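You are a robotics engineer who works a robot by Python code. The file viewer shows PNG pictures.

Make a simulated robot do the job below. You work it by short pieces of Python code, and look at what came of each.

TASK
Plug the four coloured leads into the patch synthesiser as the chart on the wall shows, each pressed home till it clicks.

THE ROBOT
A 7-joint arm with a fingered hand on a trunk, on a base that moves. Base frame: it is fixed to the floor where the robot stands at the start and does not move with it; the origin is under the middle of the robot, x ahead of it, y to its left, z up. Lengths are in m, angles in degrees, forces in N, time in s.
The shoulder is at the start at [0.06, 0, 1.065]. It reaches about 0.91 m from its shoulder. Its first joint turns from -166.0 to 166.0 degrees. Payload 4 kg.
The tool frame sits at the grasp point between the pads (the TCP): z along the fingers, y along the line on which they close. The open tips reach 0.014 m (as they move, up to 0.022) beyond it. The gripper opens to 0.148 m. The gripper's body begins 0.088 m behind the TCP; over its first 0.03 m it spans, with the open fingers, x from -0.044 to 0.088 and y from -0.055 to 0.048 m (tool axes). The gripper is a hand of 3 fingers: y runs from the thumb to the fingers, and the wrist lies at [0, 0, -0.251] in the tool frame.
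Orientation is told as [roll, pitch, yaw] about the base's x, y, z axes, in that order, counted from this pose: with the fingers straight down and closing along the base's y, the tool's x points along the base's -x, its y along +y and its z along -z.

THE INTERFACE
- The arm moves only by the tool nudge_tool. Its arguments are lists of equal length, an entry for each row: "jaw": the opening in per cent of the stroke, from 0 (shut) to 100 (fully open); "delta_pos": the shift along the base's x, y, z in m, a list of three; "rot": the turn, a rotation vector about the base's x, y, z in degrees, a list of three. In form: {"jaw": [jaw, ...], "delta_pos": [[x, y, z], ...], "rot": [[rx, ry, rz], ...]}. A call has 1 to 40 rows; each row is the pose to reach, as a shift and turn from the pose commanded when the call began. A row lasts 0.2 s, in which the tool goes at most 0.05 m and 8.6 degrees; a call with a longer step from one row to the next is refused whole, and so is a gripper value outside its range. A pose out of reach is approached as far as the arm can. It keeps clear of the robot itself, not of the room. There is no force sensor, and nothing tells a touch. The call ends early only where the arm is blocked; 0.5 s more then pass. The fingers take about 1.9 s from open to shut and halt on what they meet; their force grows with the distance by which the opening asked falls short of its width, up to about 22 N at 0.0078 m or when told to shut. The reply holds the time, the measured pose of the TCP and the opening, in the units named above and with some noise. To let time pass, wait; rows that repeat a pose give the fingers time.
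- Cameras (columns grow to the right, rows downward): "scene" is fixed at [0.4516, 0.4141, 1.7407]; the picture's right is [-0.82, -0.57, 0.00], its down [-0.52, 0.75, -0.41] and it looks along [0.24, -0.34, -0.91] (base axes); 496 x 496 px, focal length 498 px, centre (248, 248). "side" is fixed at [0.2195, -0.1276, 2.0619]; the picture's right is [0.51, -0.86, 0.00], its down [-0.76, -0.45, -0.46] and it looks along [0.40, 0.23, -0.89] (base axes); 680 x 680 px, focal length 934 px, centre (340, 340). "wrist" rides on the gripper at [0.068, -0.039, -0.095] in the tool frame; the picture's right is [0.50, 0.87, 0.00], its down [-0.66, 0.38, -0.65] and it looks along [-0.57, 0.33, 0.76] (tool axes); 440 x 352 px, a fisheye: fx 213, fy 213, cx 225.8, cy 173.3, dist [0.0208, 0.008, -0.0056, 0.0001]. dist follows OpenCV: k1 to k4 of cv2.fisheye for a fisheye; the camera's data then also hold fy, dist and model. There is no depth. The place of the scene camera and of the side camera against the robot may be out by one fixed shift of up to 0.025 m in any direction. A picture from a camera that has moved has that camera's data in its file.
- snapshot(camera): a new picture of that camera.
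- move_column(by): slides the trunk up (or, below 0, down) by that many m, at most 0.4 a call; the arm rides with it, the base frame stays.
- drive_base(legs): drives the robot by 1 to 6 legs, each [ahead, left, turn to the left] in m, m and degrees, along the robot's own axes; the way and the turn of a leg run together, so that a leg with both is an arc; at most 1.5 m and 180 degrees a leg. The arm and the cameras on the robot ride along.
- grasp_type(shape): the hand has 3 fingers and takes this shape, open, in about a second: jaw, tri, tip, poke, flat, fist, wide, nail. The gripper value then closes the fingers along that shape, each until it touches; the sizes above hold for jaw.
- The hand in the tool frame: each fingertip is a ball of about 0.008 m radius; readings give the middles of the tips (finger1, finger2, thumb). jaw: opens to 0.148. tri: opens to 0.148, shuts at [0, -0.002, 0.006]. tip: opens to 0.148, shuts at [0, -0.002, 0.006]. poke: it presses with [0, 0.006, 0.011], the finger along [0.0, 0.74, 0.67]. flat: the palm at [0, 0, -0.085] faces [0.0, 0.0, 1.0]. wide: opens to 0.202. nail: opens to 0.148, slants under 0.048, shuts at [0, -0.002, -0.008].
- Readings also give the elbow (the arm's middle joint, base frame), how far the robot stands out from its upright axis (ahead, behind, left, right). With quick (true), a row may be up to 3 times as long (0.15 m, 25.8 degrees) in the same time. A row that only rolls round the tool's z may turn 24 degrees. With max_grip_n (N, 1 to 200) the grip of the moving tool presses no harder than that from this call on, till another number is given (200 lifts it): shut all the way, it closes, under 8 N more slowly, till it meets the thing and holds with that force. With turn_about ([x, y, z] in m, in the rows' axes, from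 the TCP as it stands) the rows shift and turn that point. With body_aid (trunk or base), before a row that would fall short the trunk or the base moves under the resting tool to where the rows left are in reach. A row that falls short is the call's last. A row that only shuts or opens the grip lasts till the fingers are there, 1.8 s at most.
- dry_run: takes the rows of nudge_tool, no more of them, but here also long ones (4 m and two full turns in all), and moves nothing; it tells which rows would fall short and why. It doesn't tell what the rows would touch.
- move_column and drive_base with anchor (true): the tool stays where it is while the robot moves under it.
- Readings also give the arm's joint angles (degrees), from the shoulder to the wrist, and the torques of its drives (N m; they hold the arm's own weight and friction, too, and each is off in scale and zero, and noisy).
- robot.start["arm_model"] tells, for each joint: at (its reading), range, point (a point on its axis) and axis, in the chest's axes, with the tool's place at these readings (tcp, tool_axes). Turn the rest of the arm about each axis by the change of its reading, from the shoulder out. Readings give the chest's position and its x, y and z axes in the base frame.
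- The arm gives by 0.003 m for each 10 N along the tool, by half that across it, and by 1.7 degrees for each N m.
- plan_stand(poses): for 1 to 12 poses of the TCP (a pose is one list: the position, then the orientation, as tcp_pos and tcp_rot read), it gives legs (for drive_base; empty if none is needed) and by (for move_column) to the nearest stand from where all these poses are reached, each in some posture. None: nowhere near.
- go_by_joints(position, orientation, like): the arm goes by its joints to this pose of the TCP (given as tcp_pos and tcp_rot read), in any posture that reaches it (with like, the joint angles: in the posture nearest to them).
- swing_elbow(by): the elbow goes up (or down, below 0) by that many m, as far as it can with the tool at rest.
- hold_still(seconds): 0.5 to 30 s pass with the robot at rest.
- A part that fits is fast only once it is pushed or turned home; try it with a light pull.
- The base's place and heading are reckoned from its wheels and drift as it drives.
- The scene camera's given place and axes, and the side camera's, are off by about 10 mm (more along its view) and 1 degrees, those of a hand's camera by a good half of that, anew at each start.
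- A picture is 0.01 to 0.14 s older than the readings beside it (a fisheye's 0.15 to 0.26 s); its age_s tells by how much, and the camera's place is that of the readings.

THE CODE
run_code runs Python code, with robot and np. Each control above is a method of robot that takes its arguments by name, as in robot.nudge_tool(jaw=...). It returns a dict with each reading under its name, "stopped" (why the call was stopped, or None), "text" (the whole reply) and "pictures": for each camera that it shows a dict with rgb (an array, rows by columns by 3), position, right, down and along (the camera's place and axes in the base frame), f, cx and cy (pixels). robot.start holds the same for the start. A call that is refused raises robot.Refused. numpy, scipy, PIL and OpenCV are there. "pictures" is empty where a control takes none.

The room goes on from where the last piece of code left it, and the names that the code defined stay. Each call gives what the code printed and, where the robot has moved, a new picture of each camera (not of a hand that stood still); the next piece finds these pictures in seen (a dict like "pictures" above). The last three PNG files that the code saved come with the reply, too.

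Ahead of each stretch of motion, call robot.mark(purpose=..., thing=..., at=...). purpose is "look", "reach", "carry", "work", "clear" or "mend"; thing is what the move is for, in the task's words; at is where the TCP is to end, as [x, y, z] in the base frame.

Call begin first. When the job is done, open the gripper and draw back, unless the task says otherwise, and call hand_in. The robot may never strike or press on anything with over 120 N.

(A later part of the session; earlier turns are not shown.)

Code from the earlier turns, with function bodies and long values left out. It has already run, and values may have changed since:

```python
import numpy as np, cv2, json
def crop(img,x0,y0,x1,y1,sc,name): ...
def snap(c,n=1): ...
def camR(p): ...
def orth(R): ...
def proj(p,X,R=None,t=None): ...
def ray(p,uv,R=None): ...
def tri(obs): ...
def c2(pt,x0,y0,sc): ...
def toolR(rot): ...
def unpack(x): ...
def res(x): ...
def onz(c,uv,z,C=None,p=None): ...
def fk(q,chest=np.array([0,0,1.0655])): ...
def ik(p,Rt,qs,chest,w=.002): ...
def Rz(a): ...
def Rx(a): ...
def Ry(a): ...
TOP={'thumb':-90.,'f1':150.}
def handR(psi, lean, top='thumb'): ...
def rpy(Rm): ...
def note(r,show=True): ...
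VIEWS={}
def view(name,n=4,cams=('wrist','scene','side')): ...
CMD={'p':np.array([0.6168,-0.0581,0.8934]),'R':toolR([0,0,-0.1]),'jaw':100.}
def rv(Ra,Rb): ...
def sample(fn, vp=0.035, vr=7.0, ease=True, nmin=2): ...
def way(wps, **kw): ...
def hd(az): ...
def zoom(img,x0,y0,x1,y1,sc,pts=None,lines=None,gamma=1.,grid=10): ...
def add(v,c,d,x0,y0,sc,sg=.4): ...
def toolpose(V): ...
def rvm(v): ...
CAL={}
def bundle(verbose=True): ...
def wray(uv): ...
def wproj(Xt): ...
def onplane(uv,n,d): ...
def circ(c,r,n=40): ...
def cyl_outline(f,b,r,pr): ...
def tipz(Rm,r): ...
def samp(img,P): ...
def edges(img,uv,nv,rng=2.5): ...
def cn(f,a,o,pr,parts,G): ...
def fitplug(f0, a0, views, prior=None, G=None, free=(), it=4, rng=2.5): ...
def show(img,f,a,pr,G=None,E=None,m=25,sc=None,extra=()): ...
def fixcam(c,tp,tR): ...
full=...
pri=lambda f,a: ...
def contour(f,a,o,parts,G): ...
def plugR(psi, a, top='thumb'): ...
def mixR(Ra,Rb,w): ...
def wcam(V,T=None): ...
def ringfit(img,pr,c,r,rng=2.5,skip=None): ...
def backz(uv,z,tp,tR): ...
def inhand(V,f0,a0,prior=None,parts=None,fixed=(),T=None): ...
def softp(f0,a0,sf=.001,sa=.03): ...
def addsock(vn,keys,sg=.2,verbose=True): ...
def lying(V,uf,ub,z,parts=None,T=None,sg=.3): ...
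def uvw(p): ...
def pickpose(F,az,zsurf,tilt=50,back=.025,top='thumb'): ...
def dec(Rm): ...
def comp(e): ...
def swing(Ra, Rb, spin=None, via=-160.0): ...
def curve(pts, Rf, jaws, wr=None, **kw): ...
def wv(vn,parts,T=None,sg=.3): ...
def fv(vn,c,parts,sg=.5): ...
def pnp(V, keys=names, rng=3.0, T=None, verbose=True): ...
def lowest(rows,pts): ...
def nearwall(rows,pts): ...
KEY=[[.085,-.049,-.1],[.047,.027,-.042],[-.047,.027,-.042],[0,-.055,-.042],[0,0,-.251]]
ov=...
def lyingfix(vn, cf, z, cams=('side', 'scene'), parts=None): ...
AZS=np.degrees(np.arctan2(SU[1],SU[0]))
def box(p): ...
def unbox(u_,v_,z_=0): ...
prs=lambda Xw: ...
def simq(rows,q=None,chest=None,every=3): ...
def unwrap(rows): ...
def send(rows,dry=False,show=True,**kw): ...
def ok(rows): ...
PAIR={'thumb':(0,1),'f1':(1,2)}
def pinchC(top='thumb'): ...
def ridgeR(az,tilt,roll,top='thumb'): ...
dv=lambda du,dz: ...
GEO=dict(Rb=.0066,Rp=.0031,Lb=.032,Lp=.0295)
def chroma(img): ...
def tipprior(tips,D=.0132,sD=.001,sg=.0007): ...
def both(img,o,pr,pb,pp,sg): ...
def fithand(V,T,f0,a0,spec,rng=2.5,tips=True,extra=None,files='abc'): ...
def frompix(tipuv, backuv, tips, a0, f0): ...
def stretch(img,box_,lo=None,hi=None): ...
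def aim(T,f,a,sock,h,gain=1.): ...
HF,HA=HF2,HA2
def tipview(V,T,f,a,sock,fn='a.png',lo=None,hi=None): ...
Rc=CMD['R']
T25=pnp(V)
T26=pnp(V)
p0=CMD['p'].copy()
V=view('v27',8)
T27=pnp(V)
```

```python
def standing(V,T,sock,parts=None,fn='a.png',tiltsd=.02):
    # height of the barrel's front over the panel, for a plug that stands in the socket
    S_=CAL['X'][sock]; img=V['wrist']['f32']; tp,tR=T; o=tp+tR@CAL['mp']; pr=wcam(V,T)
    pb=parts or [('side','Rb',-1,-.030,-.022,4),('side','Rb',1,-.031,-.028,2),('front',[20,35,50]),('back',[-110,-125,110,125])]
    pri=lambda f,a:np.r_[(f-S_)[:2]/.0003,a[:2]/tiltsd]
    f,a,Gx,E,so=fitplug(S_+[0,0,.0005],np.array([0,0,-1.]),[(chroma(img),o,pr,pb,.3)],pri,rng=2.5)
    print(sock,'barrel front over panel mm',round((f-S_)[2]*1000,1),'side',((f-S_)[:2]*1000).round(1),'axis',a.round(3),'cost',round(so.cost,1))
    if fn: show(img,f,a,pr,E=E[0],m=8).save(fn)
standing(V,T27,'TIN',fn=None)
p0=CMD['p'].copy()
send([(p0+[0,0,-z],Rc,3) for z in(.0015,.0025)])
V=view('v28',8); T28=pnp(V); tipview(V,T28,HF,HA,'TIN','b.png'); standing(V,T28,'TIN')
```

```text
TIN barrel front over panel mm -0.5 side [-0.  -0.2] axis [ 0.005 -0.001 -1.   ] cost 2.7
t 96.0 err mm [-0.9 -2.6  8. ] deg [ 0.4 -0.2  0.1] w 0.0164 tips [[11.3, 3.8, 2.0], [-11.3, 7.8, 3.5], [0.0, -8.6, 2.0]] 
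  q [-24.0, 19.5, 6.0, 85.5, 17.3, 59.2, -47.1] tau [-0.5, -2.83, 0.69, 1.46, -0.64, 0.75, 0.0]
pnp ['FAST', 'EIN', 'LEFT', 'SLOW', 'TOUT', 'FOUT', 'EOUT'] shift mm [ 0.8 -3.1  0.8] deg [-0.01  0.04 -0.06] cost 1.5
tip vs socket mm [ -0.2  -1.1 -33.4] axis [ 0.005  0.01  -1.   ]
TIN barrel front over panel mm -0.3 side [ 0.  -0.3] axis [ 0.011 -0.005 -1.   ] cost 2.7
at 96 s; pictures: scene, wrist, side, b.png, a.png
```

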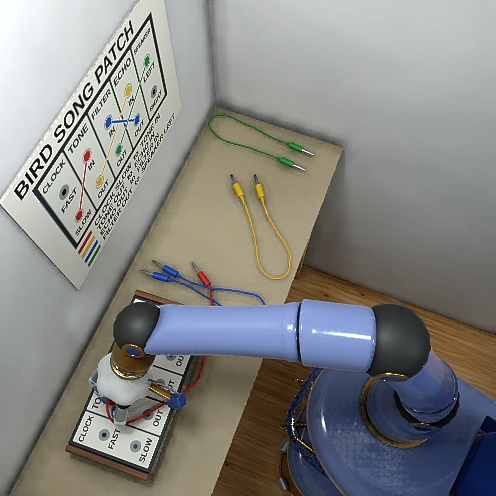

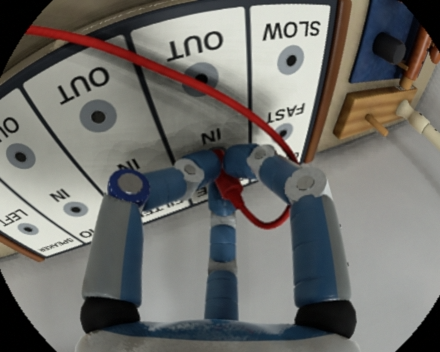

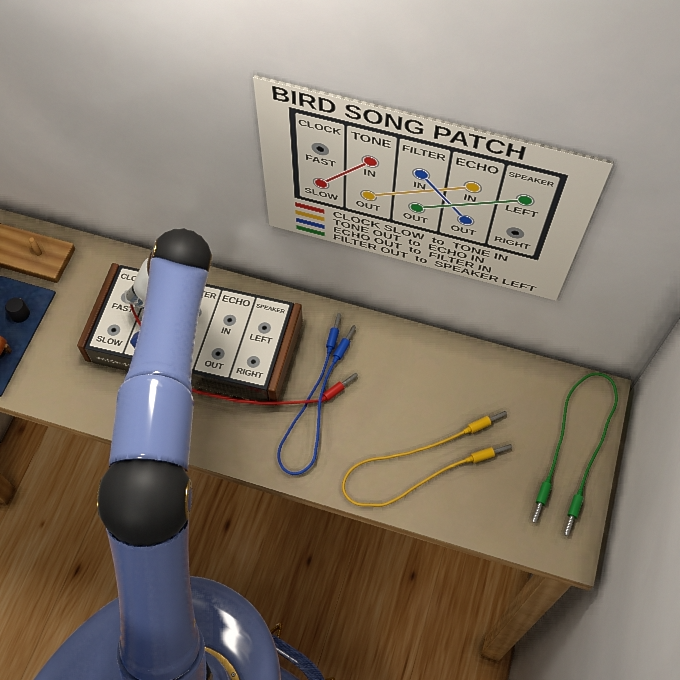

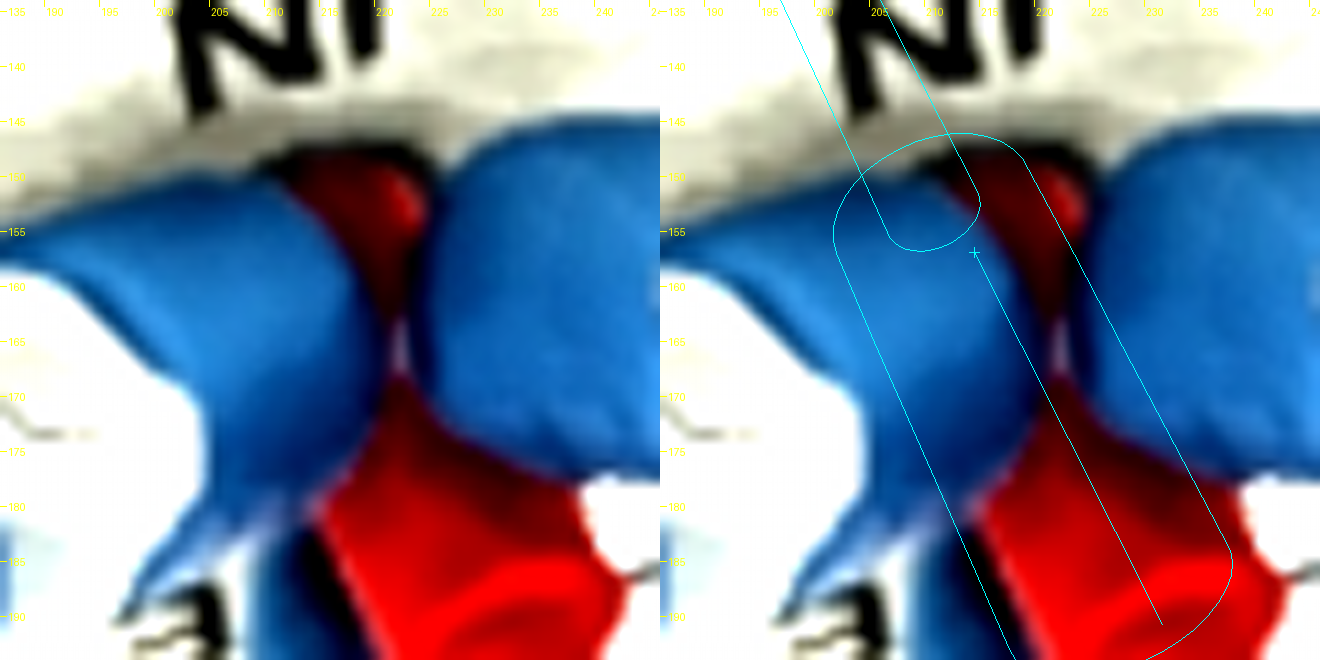

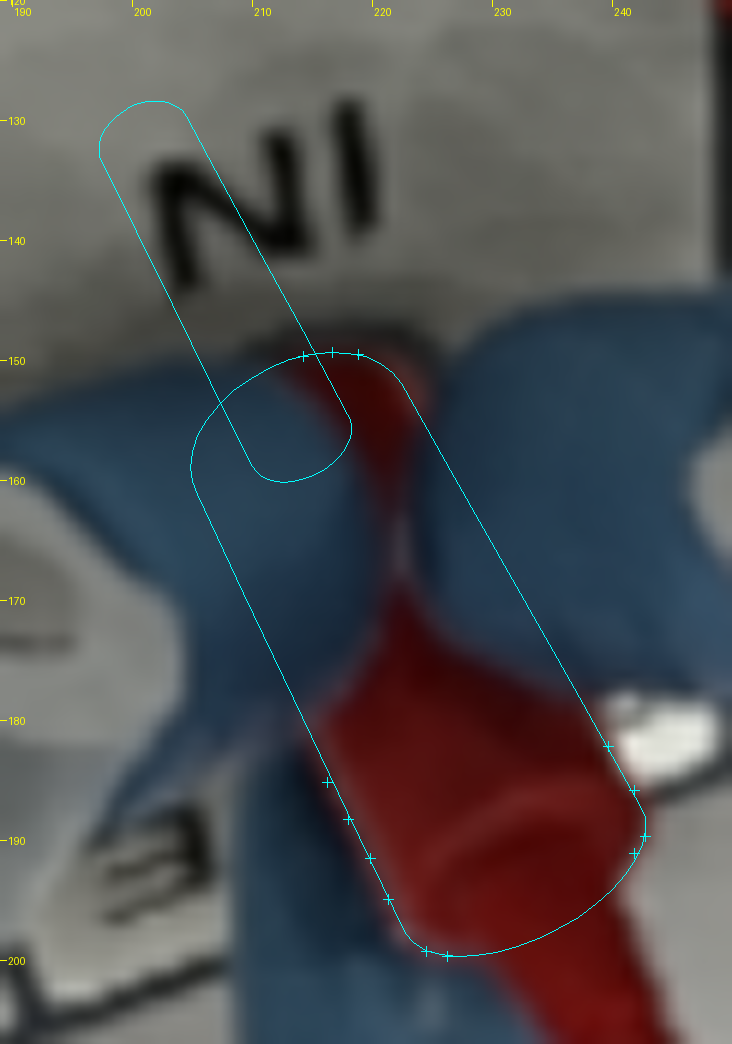

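```python
p0=CMD['p'].copy()
send([(p0+[0,0,z],Rc,3) for z in(.005,.010,.013)])
V=view('v29',8); T29=pnp(V); standing(V,T29,'TIN',fn=None)
zoom(V['side']['f32'],260,300,390,490,6,gamma=.8).save('a.png'); zoom(V['scene']['f32'],130,240,280,320,8,gamma=.8).save('b.png')
```

```text
t 96.9 err mm [-0.1 -1.1 -2.8] deg [-0.1  0.1  0.2] w 0.0155 tips [[11.3, 3.1, 4.0], [-12.2, 7.5, 4.6], [-0.7, -10.4, 2.9]] 
  q [-24.2, 19.8, 6.0, 84.4, 16.8, 60.6, -46.4] tau [-1.25, -14.22, 1.55, -8.22, 0.87, -0.86, 0.08]
pnp ['FAST', 'EIN', 'LEFT', 'SLOW', 'TOUT', 'FOUT', 'EOUT'] shift mm [ 0.3 -2.6 -0.8] deg [ 0.15 -0.04 -0.05] cost 2.1
TIN barrel front over panel mm -0.5 side [-0.  -0.1] axis [-0.002 -0.001 -1.   ] cost 5.3
at 97 s; pictures: scene, wrist, side, a.png, b.png
```

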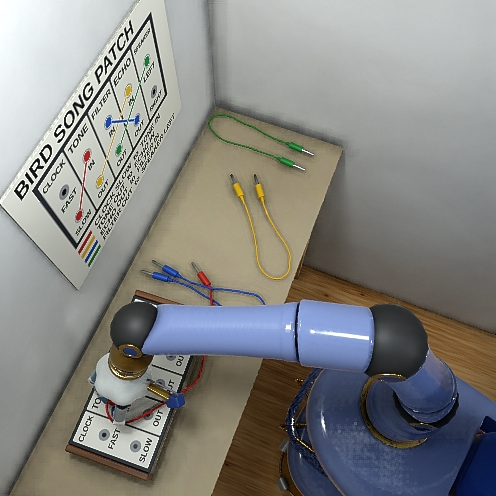

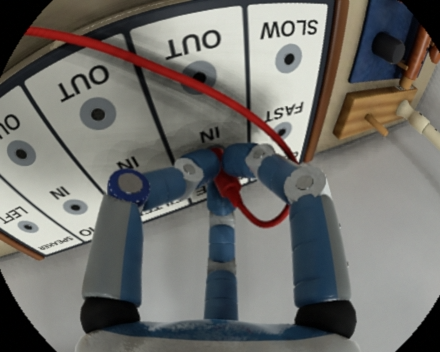

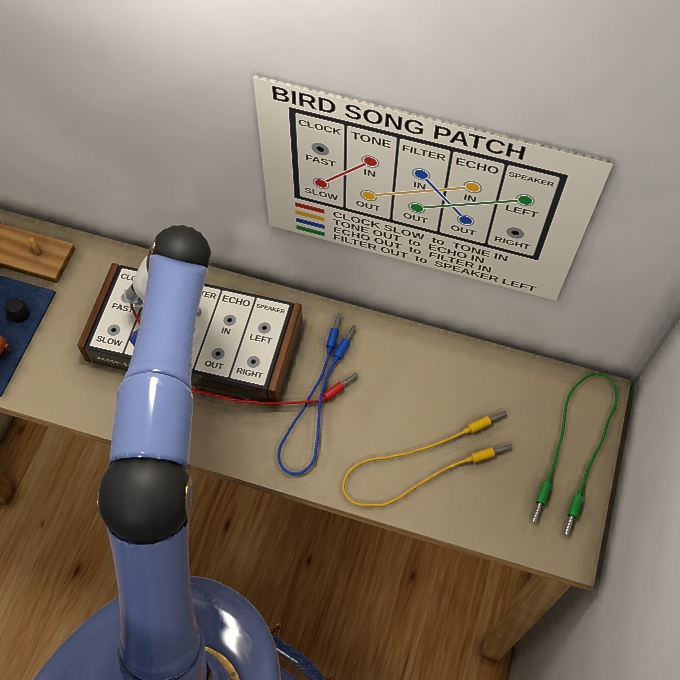

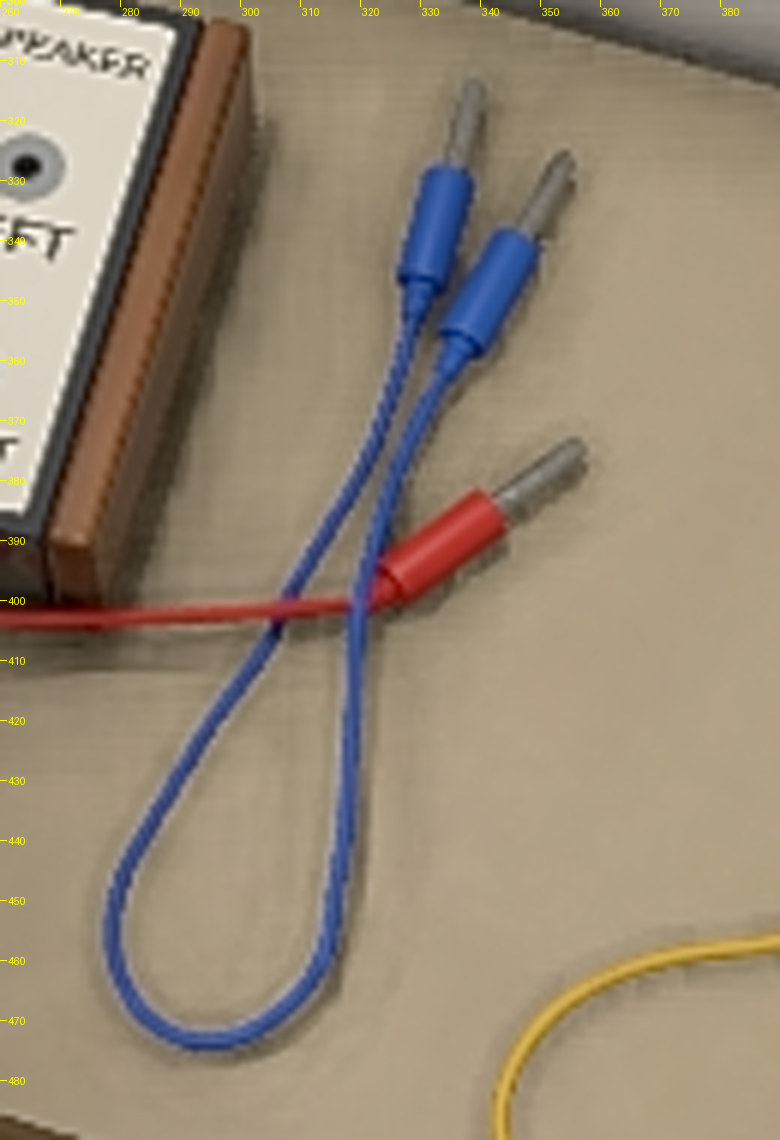

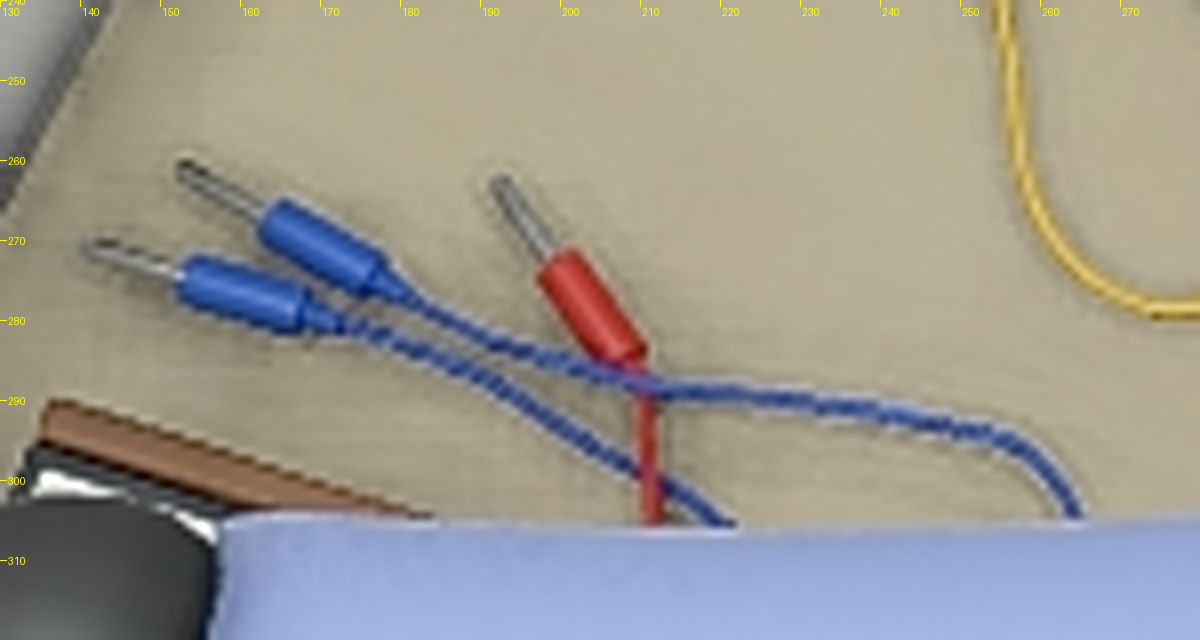

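```python
ZP=.7662
PL={}
for k,cf in dict(b1=('side',c2((448,172),260,300,6),c2((420,280),260,300,6)),b2=('side',c2((519,240),260,300,6),c2((461,343),260,300,6)),r1=('side',c2((492,507),260,300,6),c2((392,577),260,300,6))).items():
    F_,az_,ims=lyingfix('v29',cf,ZP); PL[k]=(F_,az_); ims[0].save('abc'[len(PL)-1]+'.png')
    print(k,'box: tip',box(F_+.0295*hd(az_)),'front',box(F_),'back',box(F_-.032*hd(az_)))
for uv in[(420,330),(380,440),(320,540),(285,610),(200,740),(115,900),(200,1045),(330,950),(350,760),(360,600),(395,470),(445,380)]: print(box(onz('side',c2(uv,260,300,6),.762,CAL['C']))[:2].round(3),end='')
print(); print('table edge',[box(onz('side',uv,.7596,CAL['C']))[:2].round(3) for uv in[(595,585),(0,410)]])
```

```text
front [0.8162 0.221  0.7662] [-0.0524  0.447   0.7662] az 16.7 cost 17.5
b1 box: tip [ 0.1059 -0.2044 -0.0479] front [ 0.0764 -0.2044 -0.0479] back [ 0.0444 -0.2044 -0.0479]
front [0.8088 0.1961 0.7662] [-0.0653  0.4245  0.7662] az 4.0 cost 12.7
b2 box: tip [ 0.091  -0.2325 -0.0479] front [ 0.0622 -0.2261 -0.0479] back [ 0.031  -0.219  -0.0479]
front [0.7404 0.1641 0.7662] [-0.1392  0.4091  0.7662] az -19.5 cost 14.2
r1 box: tip [ 0.0113 -0.2544 -0.0479] front [-0.0125 -0.237  -0.0479] back [-0.0383 -0.2181 -0.0479]
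[ 0.034 -0.207][ 0.002 -0.205][-0.029 -0.197][-0.049 -0.194][-0.088 -0.182][-0.133 -0.173][-0.164 -0.203][-0.133 -0.227][-0.084 -0.219][-0.042 -0.211][-0.005 -0.211][ 0.022 -0.217]
table edge [array([-0.216, -0.643]), array([-0.172,  0.246])]
at 97 s; pictures: a.png, b.png, c.png
```

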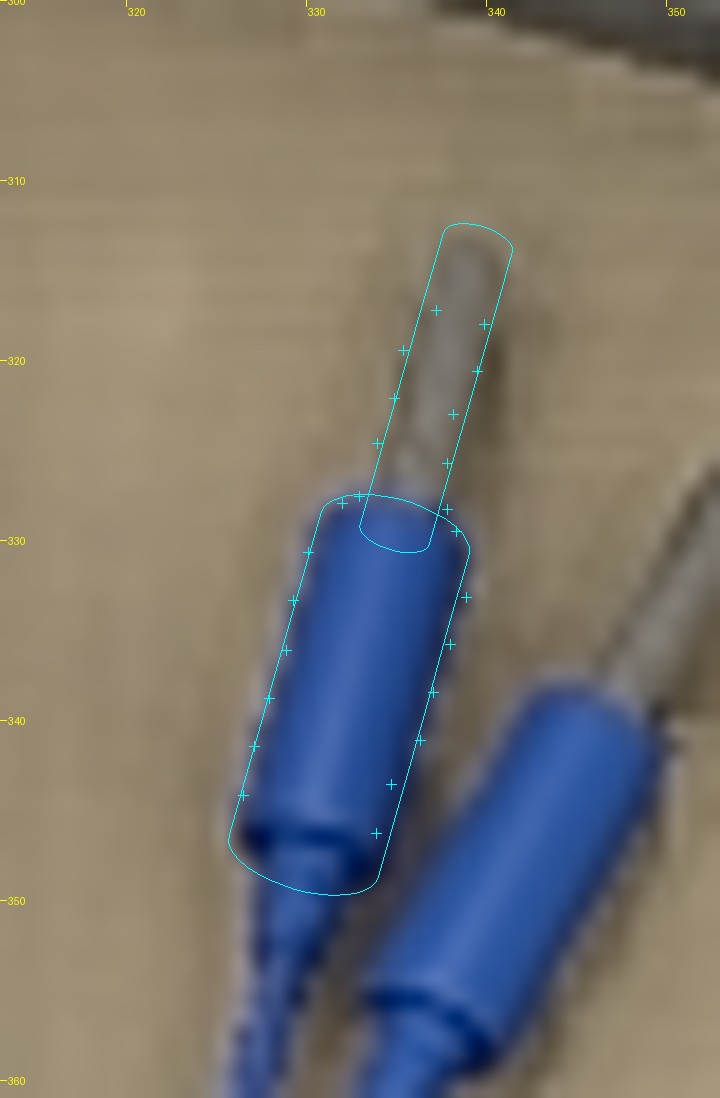

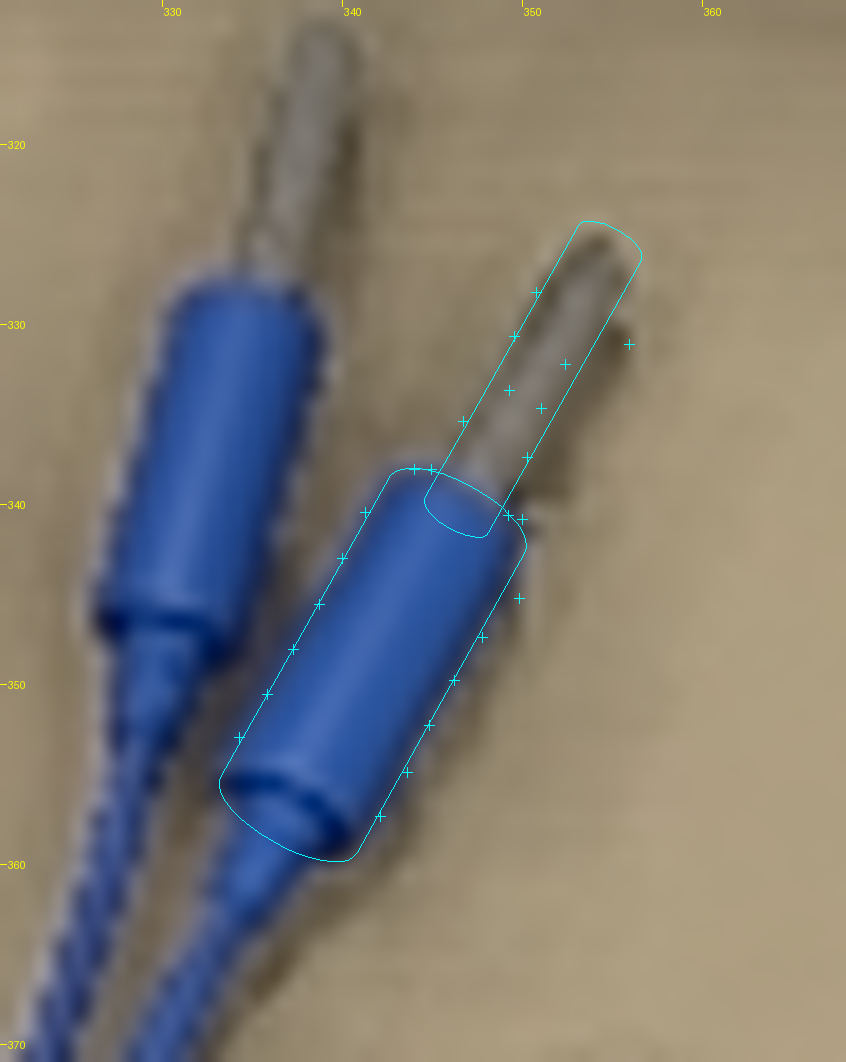

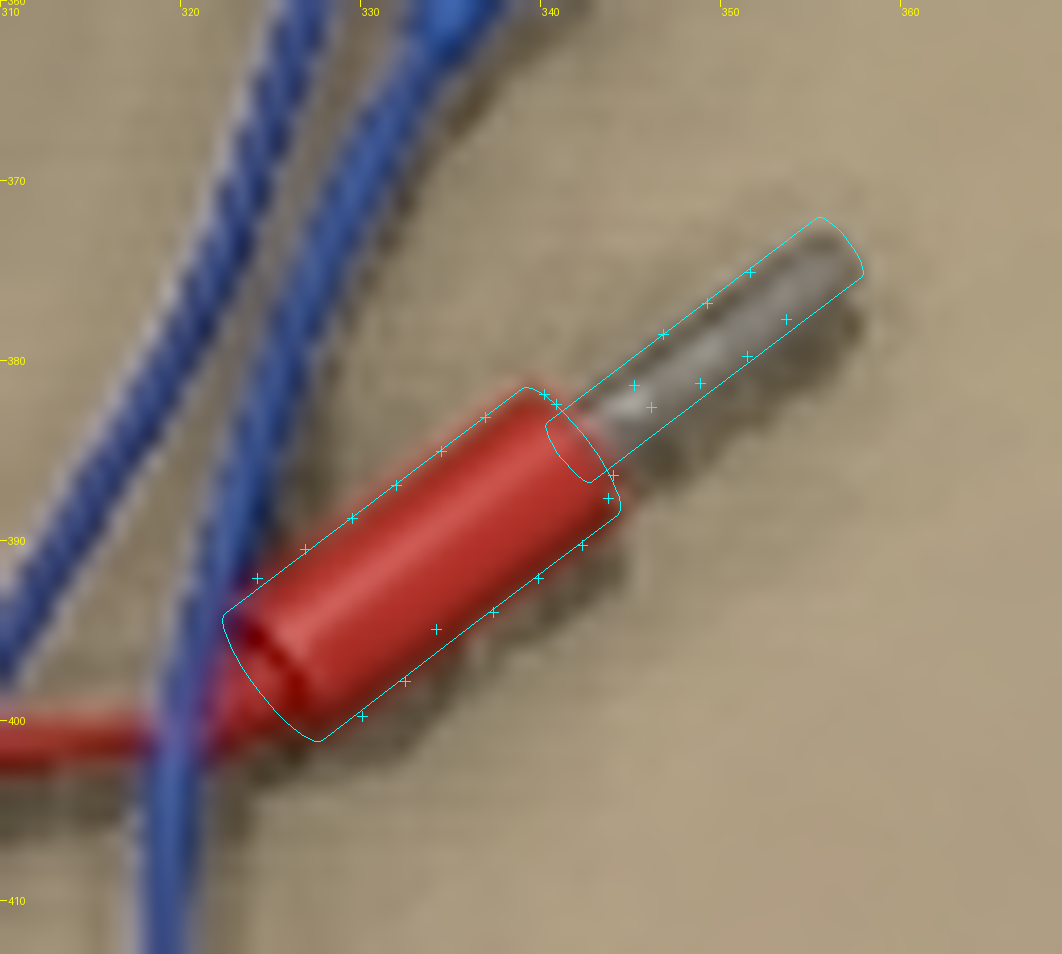

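```python
robot.mark(purpose='clear',thing='red lead',at=list(CMD['p']+[0,0,.07]))
p0=CMD['p'].copy(); Rc=CMD['R']
send([(p0+[0,0,-.002],Rc,12),(p0+[0,0,-.002],Rc,20),(p0+[0,0,.006],Rc,20),(p0+[0,-.002,.022],Rc,20),(p0+[0,-.006,.042],Rc,20),(p0+[.0,-.012,.06],Rc,20)],max_grip_n=8)
def crossR(az): return handR(az-30,0)     # f2 on the plug's left, thumb and f1 on its right
Rx_=crossR(AZS-28); F2=np.array([-.0195,.0113,.006])
ZT=.7596
gap=unbox(.0725,-.2182,0); gap[2]=ZT+.0095
Gx_=gap-Rx_@F2; print(Gx_,uvw(Gx_))
robot.mark(purpose='mend',thing='blue lead',at=list(Gx_))
OFF=np.array([.0005,-.0025,-.001])
Rf=lambda w:mixR(Rc,Rx_,w)
rows=curve([np.array([.72,.33,.925]),np.array([.775,.20,.885]),Gx_+[-.003,0,.028]-OFF],Rf,[20,20,20],[.35,.9,1])
print(len(rows),lowest(rows,KEY),nearwall(rows,KEY)); simq(rows,every=6)
if ok(rows):
    send(rows); V=view('v30',6); zoom(V['wrist']['f32'],100,60,340,280,5,gamma=.8).save('a.png'); zoom(V['side']['f32'],70,240,330,440,5,grid=20).save('b.png')
```

```text
t 98.9 err mm [ 1.  -0.2 -0.2] deg [-0.1  0.   0.2] w 0.0312 tips [[20.7, 11.4, 6.7], [-19.4, 11.5, 5.6], [0.5, -22.7, 5.4]] 
  q [-23.1, 18.3, 5.9, 76.0, 16.2, 70.3, -44.7] tau [-0.11, -12.83, 0.55, -6.92, 0.34, -0.18, 0.1]
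[0.8121 0.1845 0.7751] [-0.0648  0.4124  0.7751]
14 [np.float64(0.904), np.float64(0.846), np.float64(0.846), np.float64(0.846), np.float64(1.055)] [np.float64(-0.109), np.float64(-0.122), np.float64(-0.045), np.float64(-0.036), np.float64(-0.068)]
1 [-22.  18.   6.  75.  16.  72. -47.] 0.0
7 [ -7.  25.   6.  58.   8.  95. -96.] 0.0
13 [  -2.   36.    7.   59.   -4.   85. -131.] 0.0
14 [  -2.   37.    7.   60.   -4.   84. -131.] 0.0
every row is in reach
t 102.7 err mm [-1.1  0.4  0.1] deg [ 0.2  0.1 -0.2] w 0.0305 tips [[19.8, 11.3, 5.7], [-19.4, 11.5, 5.6], [0.5, -22.7, 5.4]] 
  q [-1.4, 36.7, 8.2, 60.1, -4.8, 83.6, -130.1] tau [0.57, -17.56, 0.54, -6.08, -0.06, -0.04, 0.08]
at 103 s; pictures: scene, wrist, side, a.png, b.png
```

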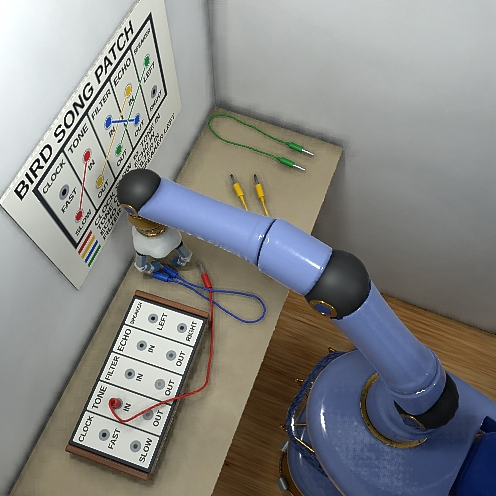

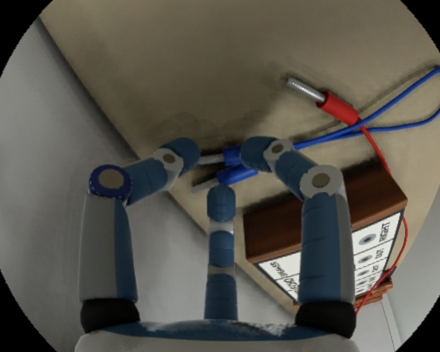

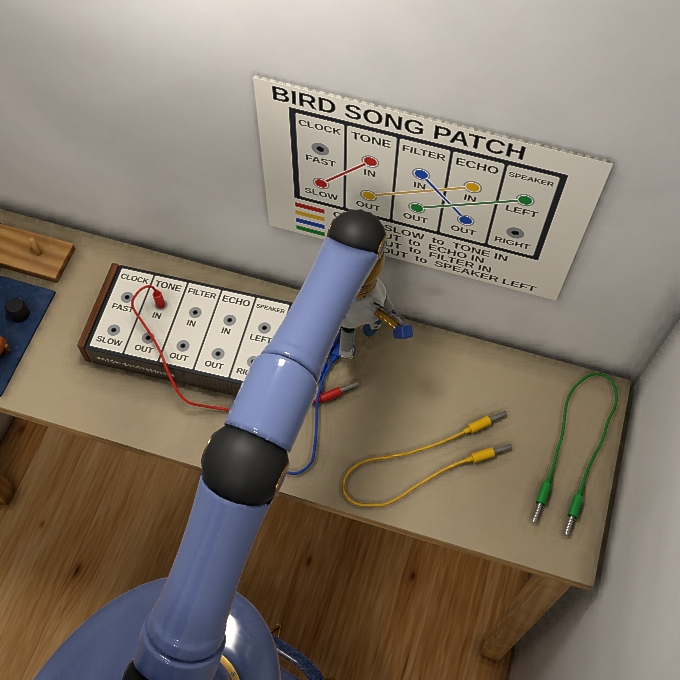

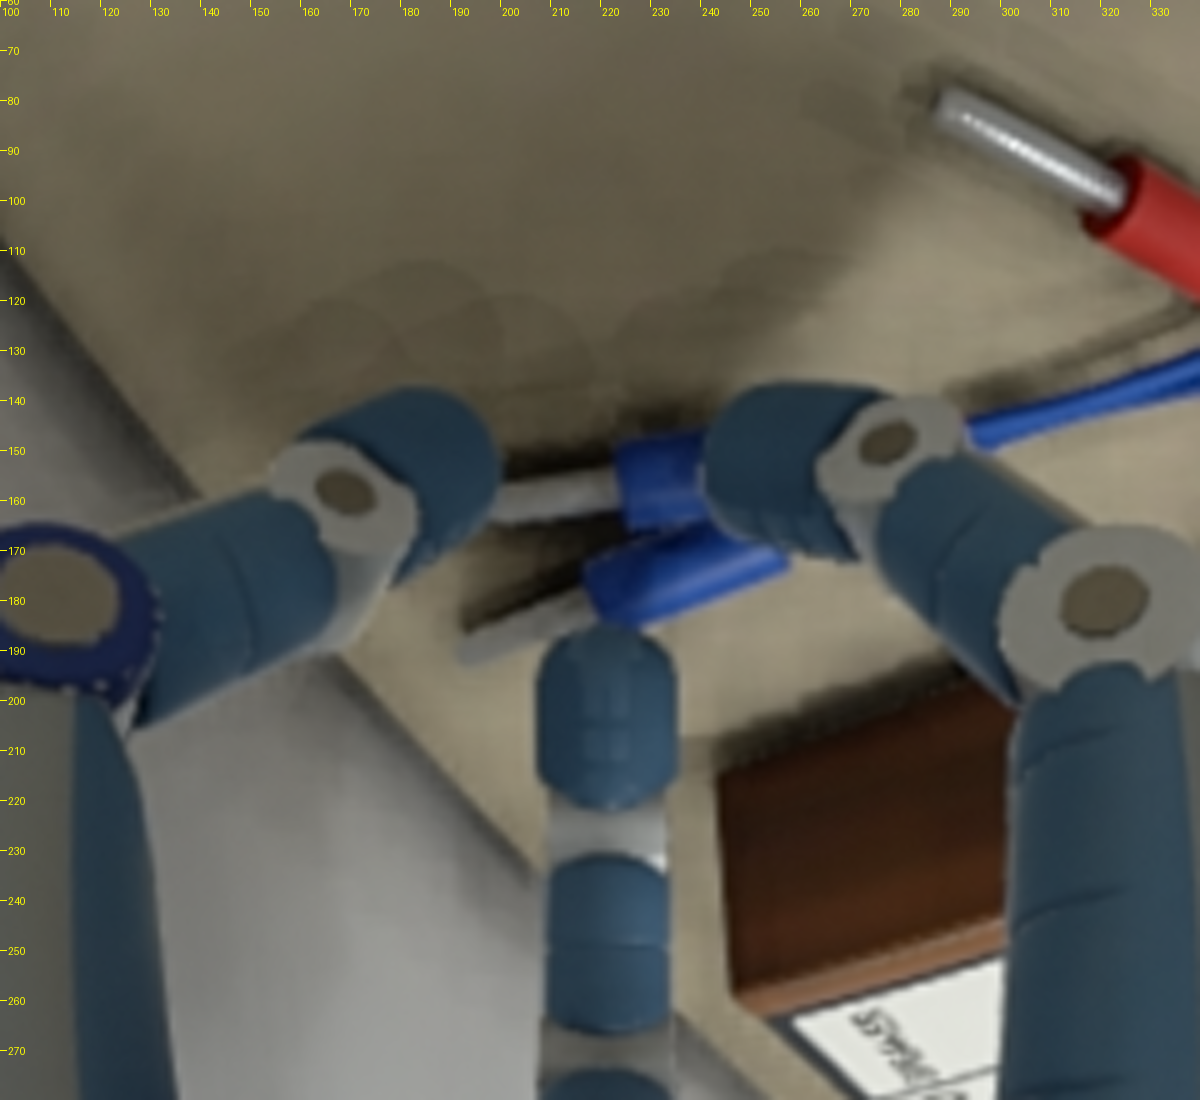

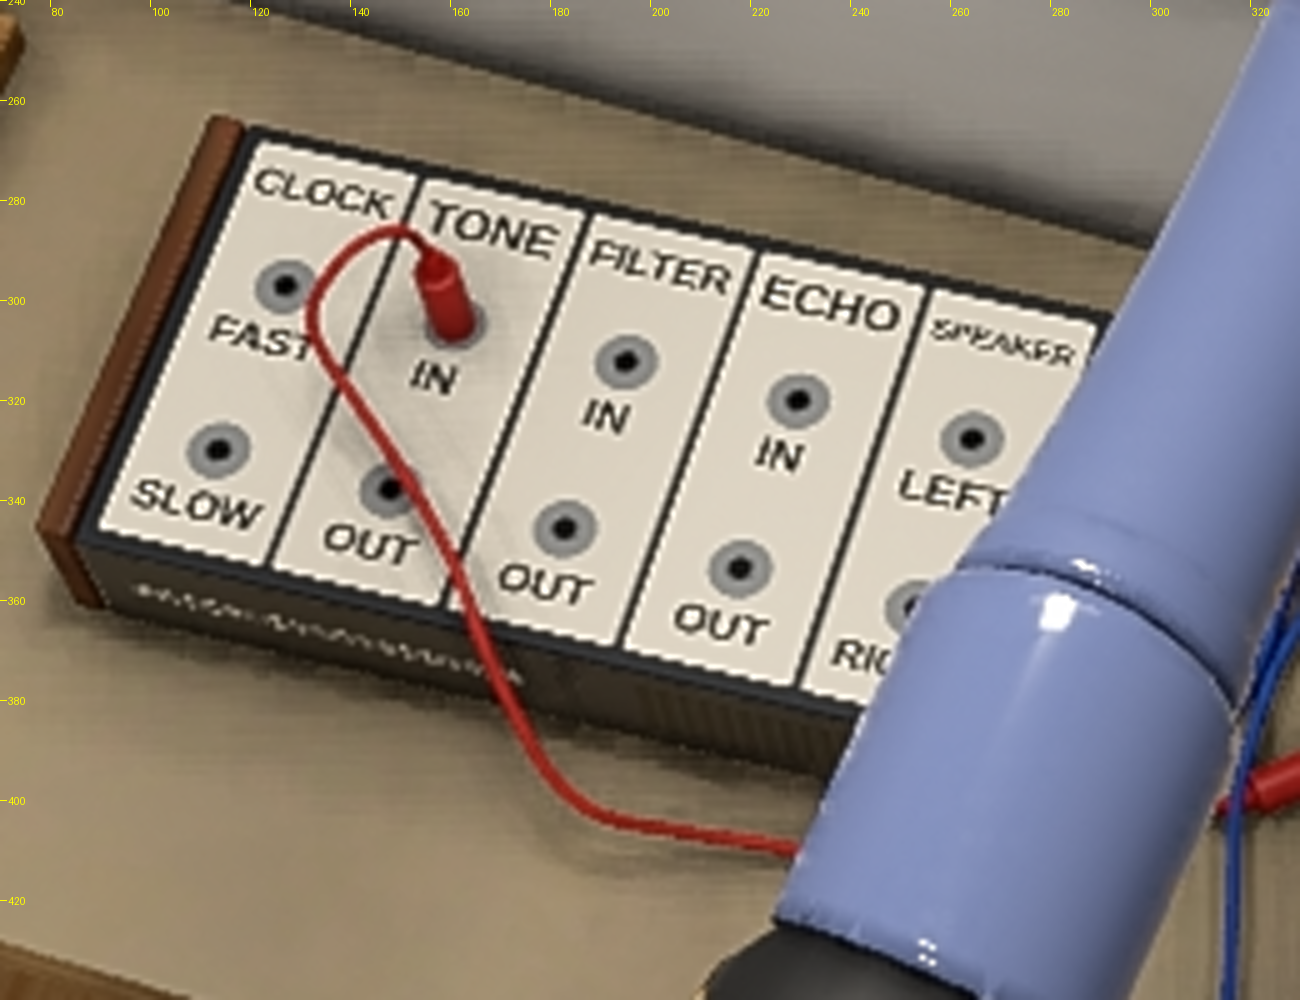

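```python
V=VIEWS['v30']
zoom(V['wrist']['f32'],0,0,440,352,3,grid=20).save('a.png')
zoom(V['side']['f32'],0,0,680,680,2,grid=40).save('b.png')
zoom(V['scene']['f32'],0,0,496,496,2,grid=40).save('c.png')
```

```text
at 103 s; pictures: a.png, b.png, c.png
```

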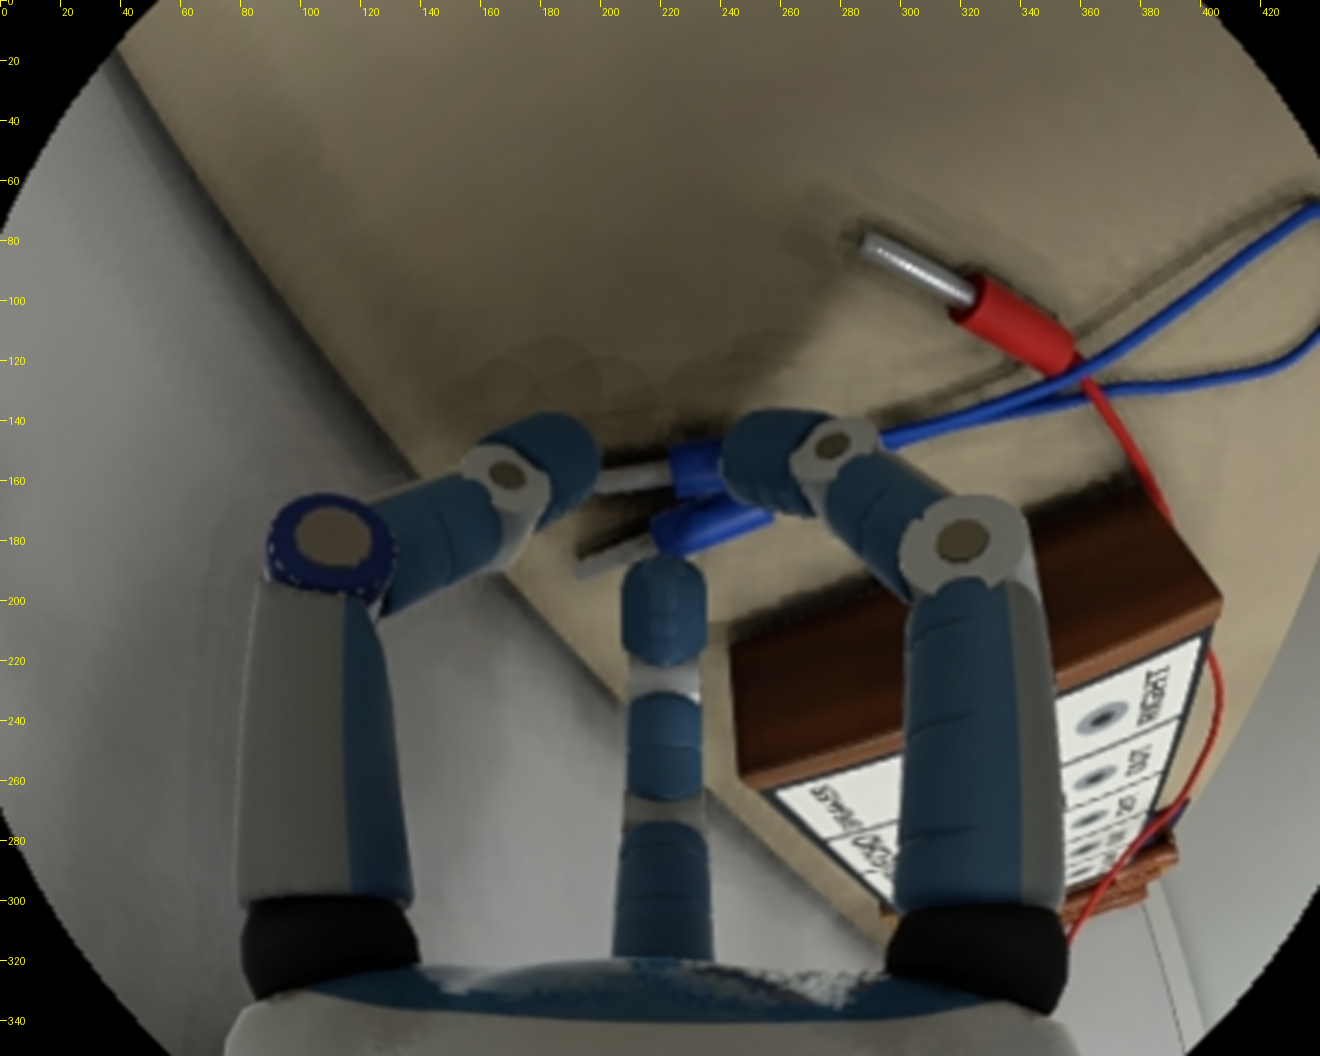

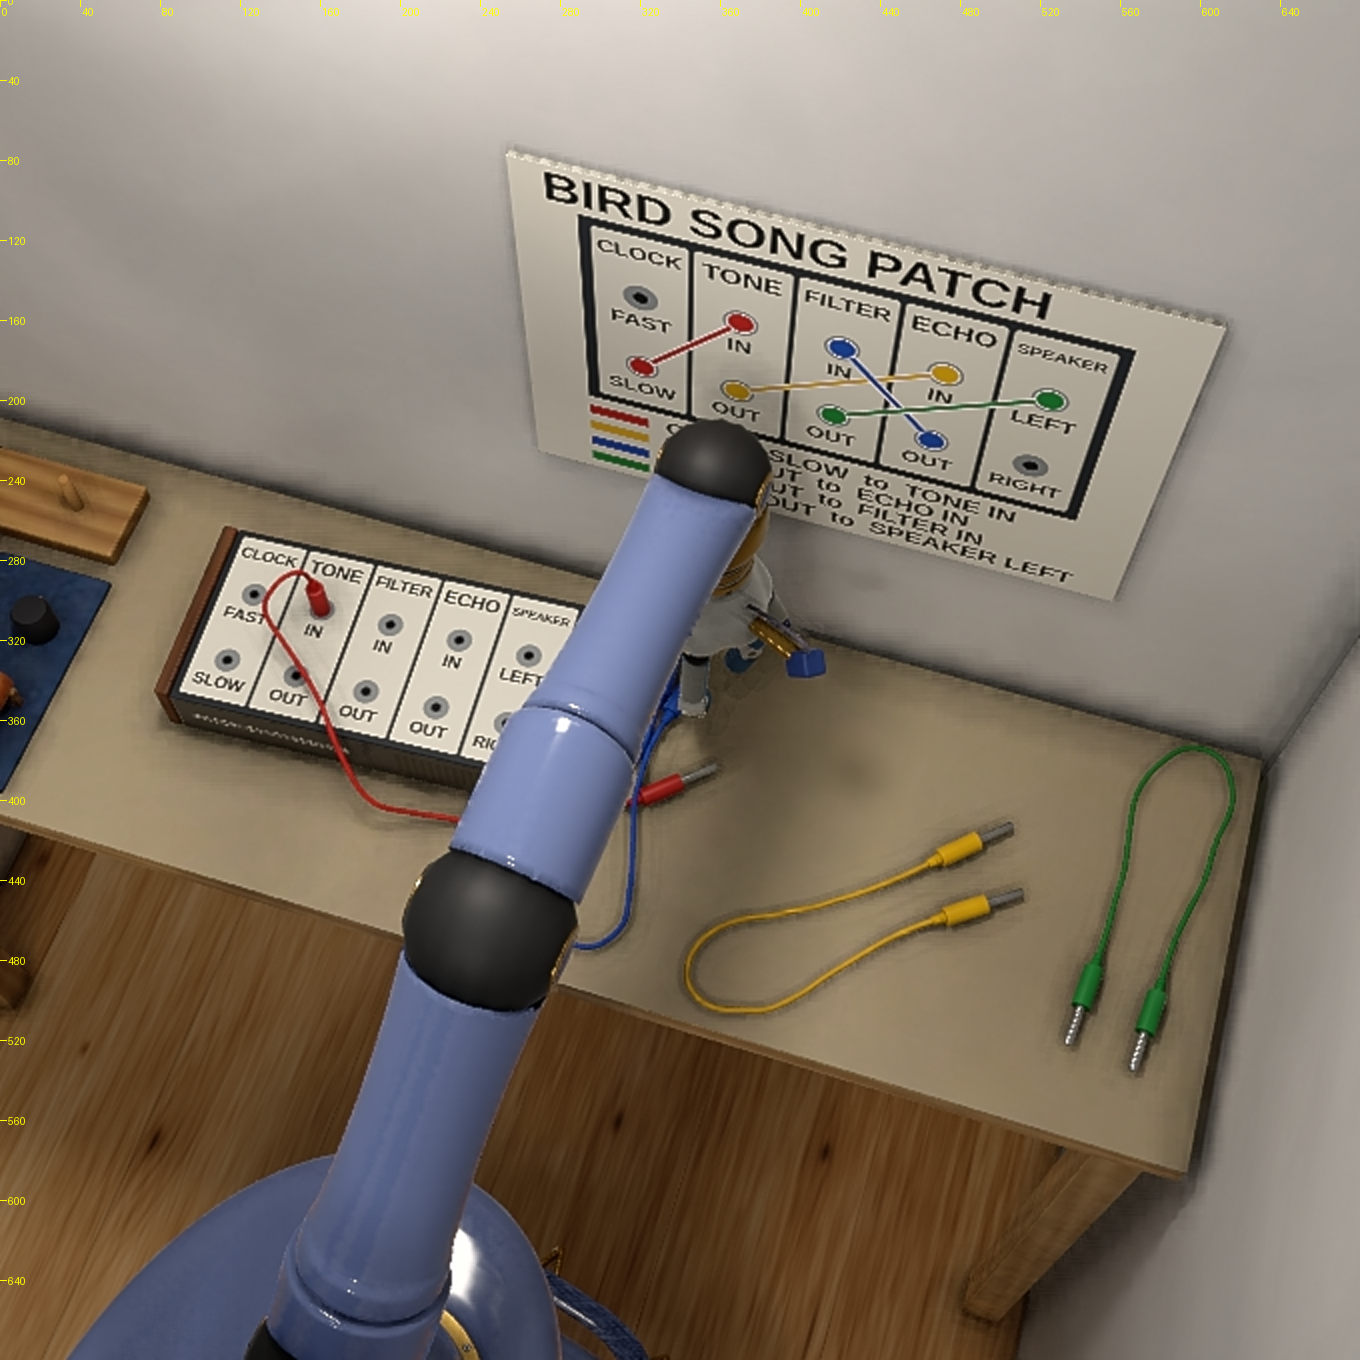

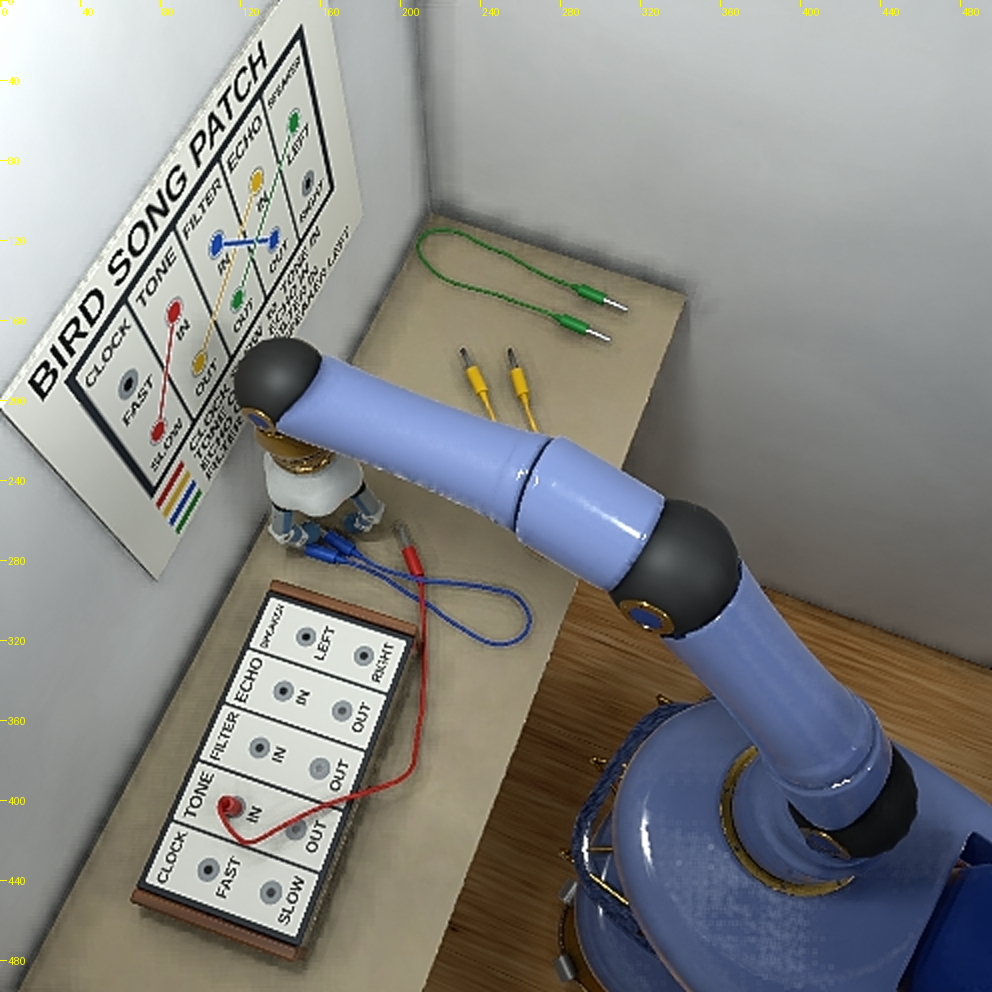

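```python
V=VIEWS['v30']; T=pnp(V)
print(T[0], toolpose(V)[0], V['r']['tcp_pos'])
tp,tR=T
pr=wcam(V,T)
L=[]
for k in ['b1','b2','r1']:
    F,az=PL[k][0],PL[k][1]
    print(k,F,az,box(F))
    a=hd(az)
    L+=[cyl_outline(F,F-.032*a,GEO['Rb'],pr),cyl_outline(F+.0295*a,F,.0031,pr)]
zoom(V['wrist']['f32'],170,120,310,220,9,gamma=.7,lines=L).save('a.png')
zoom(V['wrist']['f32'],170,120,310,220,9,gamma=.7).save('b.png')
zoom(V['wrist']['f32'],270,60,400,160,9,gamma=.7,lines=L).save('c.png')
print([box(tp+tR@np.array(t)).round(4) for t in V['r']['fingertips']])
print(full); print(TOP,PAIR,HA,KEY)
```

```text
pnp ['FOUT', 'EOUT', 'RIGHT'] shift mm [-0.1 -2.7 -0. ] deg [ 0.01 -0.    0.03] cost 0.2
[0.8086 0.1855 0.8037] [0.8086 0.1882 0.8037] [0.8075, 0.1874, 0.8042]
b1 [0.8162 0.221  0.7662] 16.701146299439237 [ 0.0764 -0.2044 -0.0479]
b2 [0.8088 0.1961 0.7662] 4.00775507682868 [ 0.0622 -0.2261 -0.0479]
r1 [0.7404 0.1641 0.7662] -19.503389455916977 [-0.0125 -0.237  -0.0479]
[array([ 0.0361, -0.237 , -0.016 ]), array([ 0.0693, -0.2162, -0.016 ]), array([ 0.0704, -0.2557, -0.0159])]
[('side', 'Rb', 1, -0.03, -0.003, 8), ('side', 'Rb', -1, -0.03, -0.003, 8), ('side', 'Rp', 1, 0.006, 0.022, 6), ('side', 'Rp', -1, 0.006, 0.022, 6), ('front', [-60, -45, -30, -15, 0, 15, 30, 45, 60]), ('tip',), ('back', [-110, -120, 110, 120])]
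{'thumb': -90.0, 'f1': 150.0} {'thumb': (0, 1), 'f1': (1, 2)} [-0.0387 -0.3931  0.9187] [[0.085, -0.049, -0.1], [0.047, 0.027, -0.042], [-0.047, 0.027, -0.042], [0, -0.055, -0.042], [0, 0, -0.251]]
at 103 s; pictures: a.png, b.png, c.png
```

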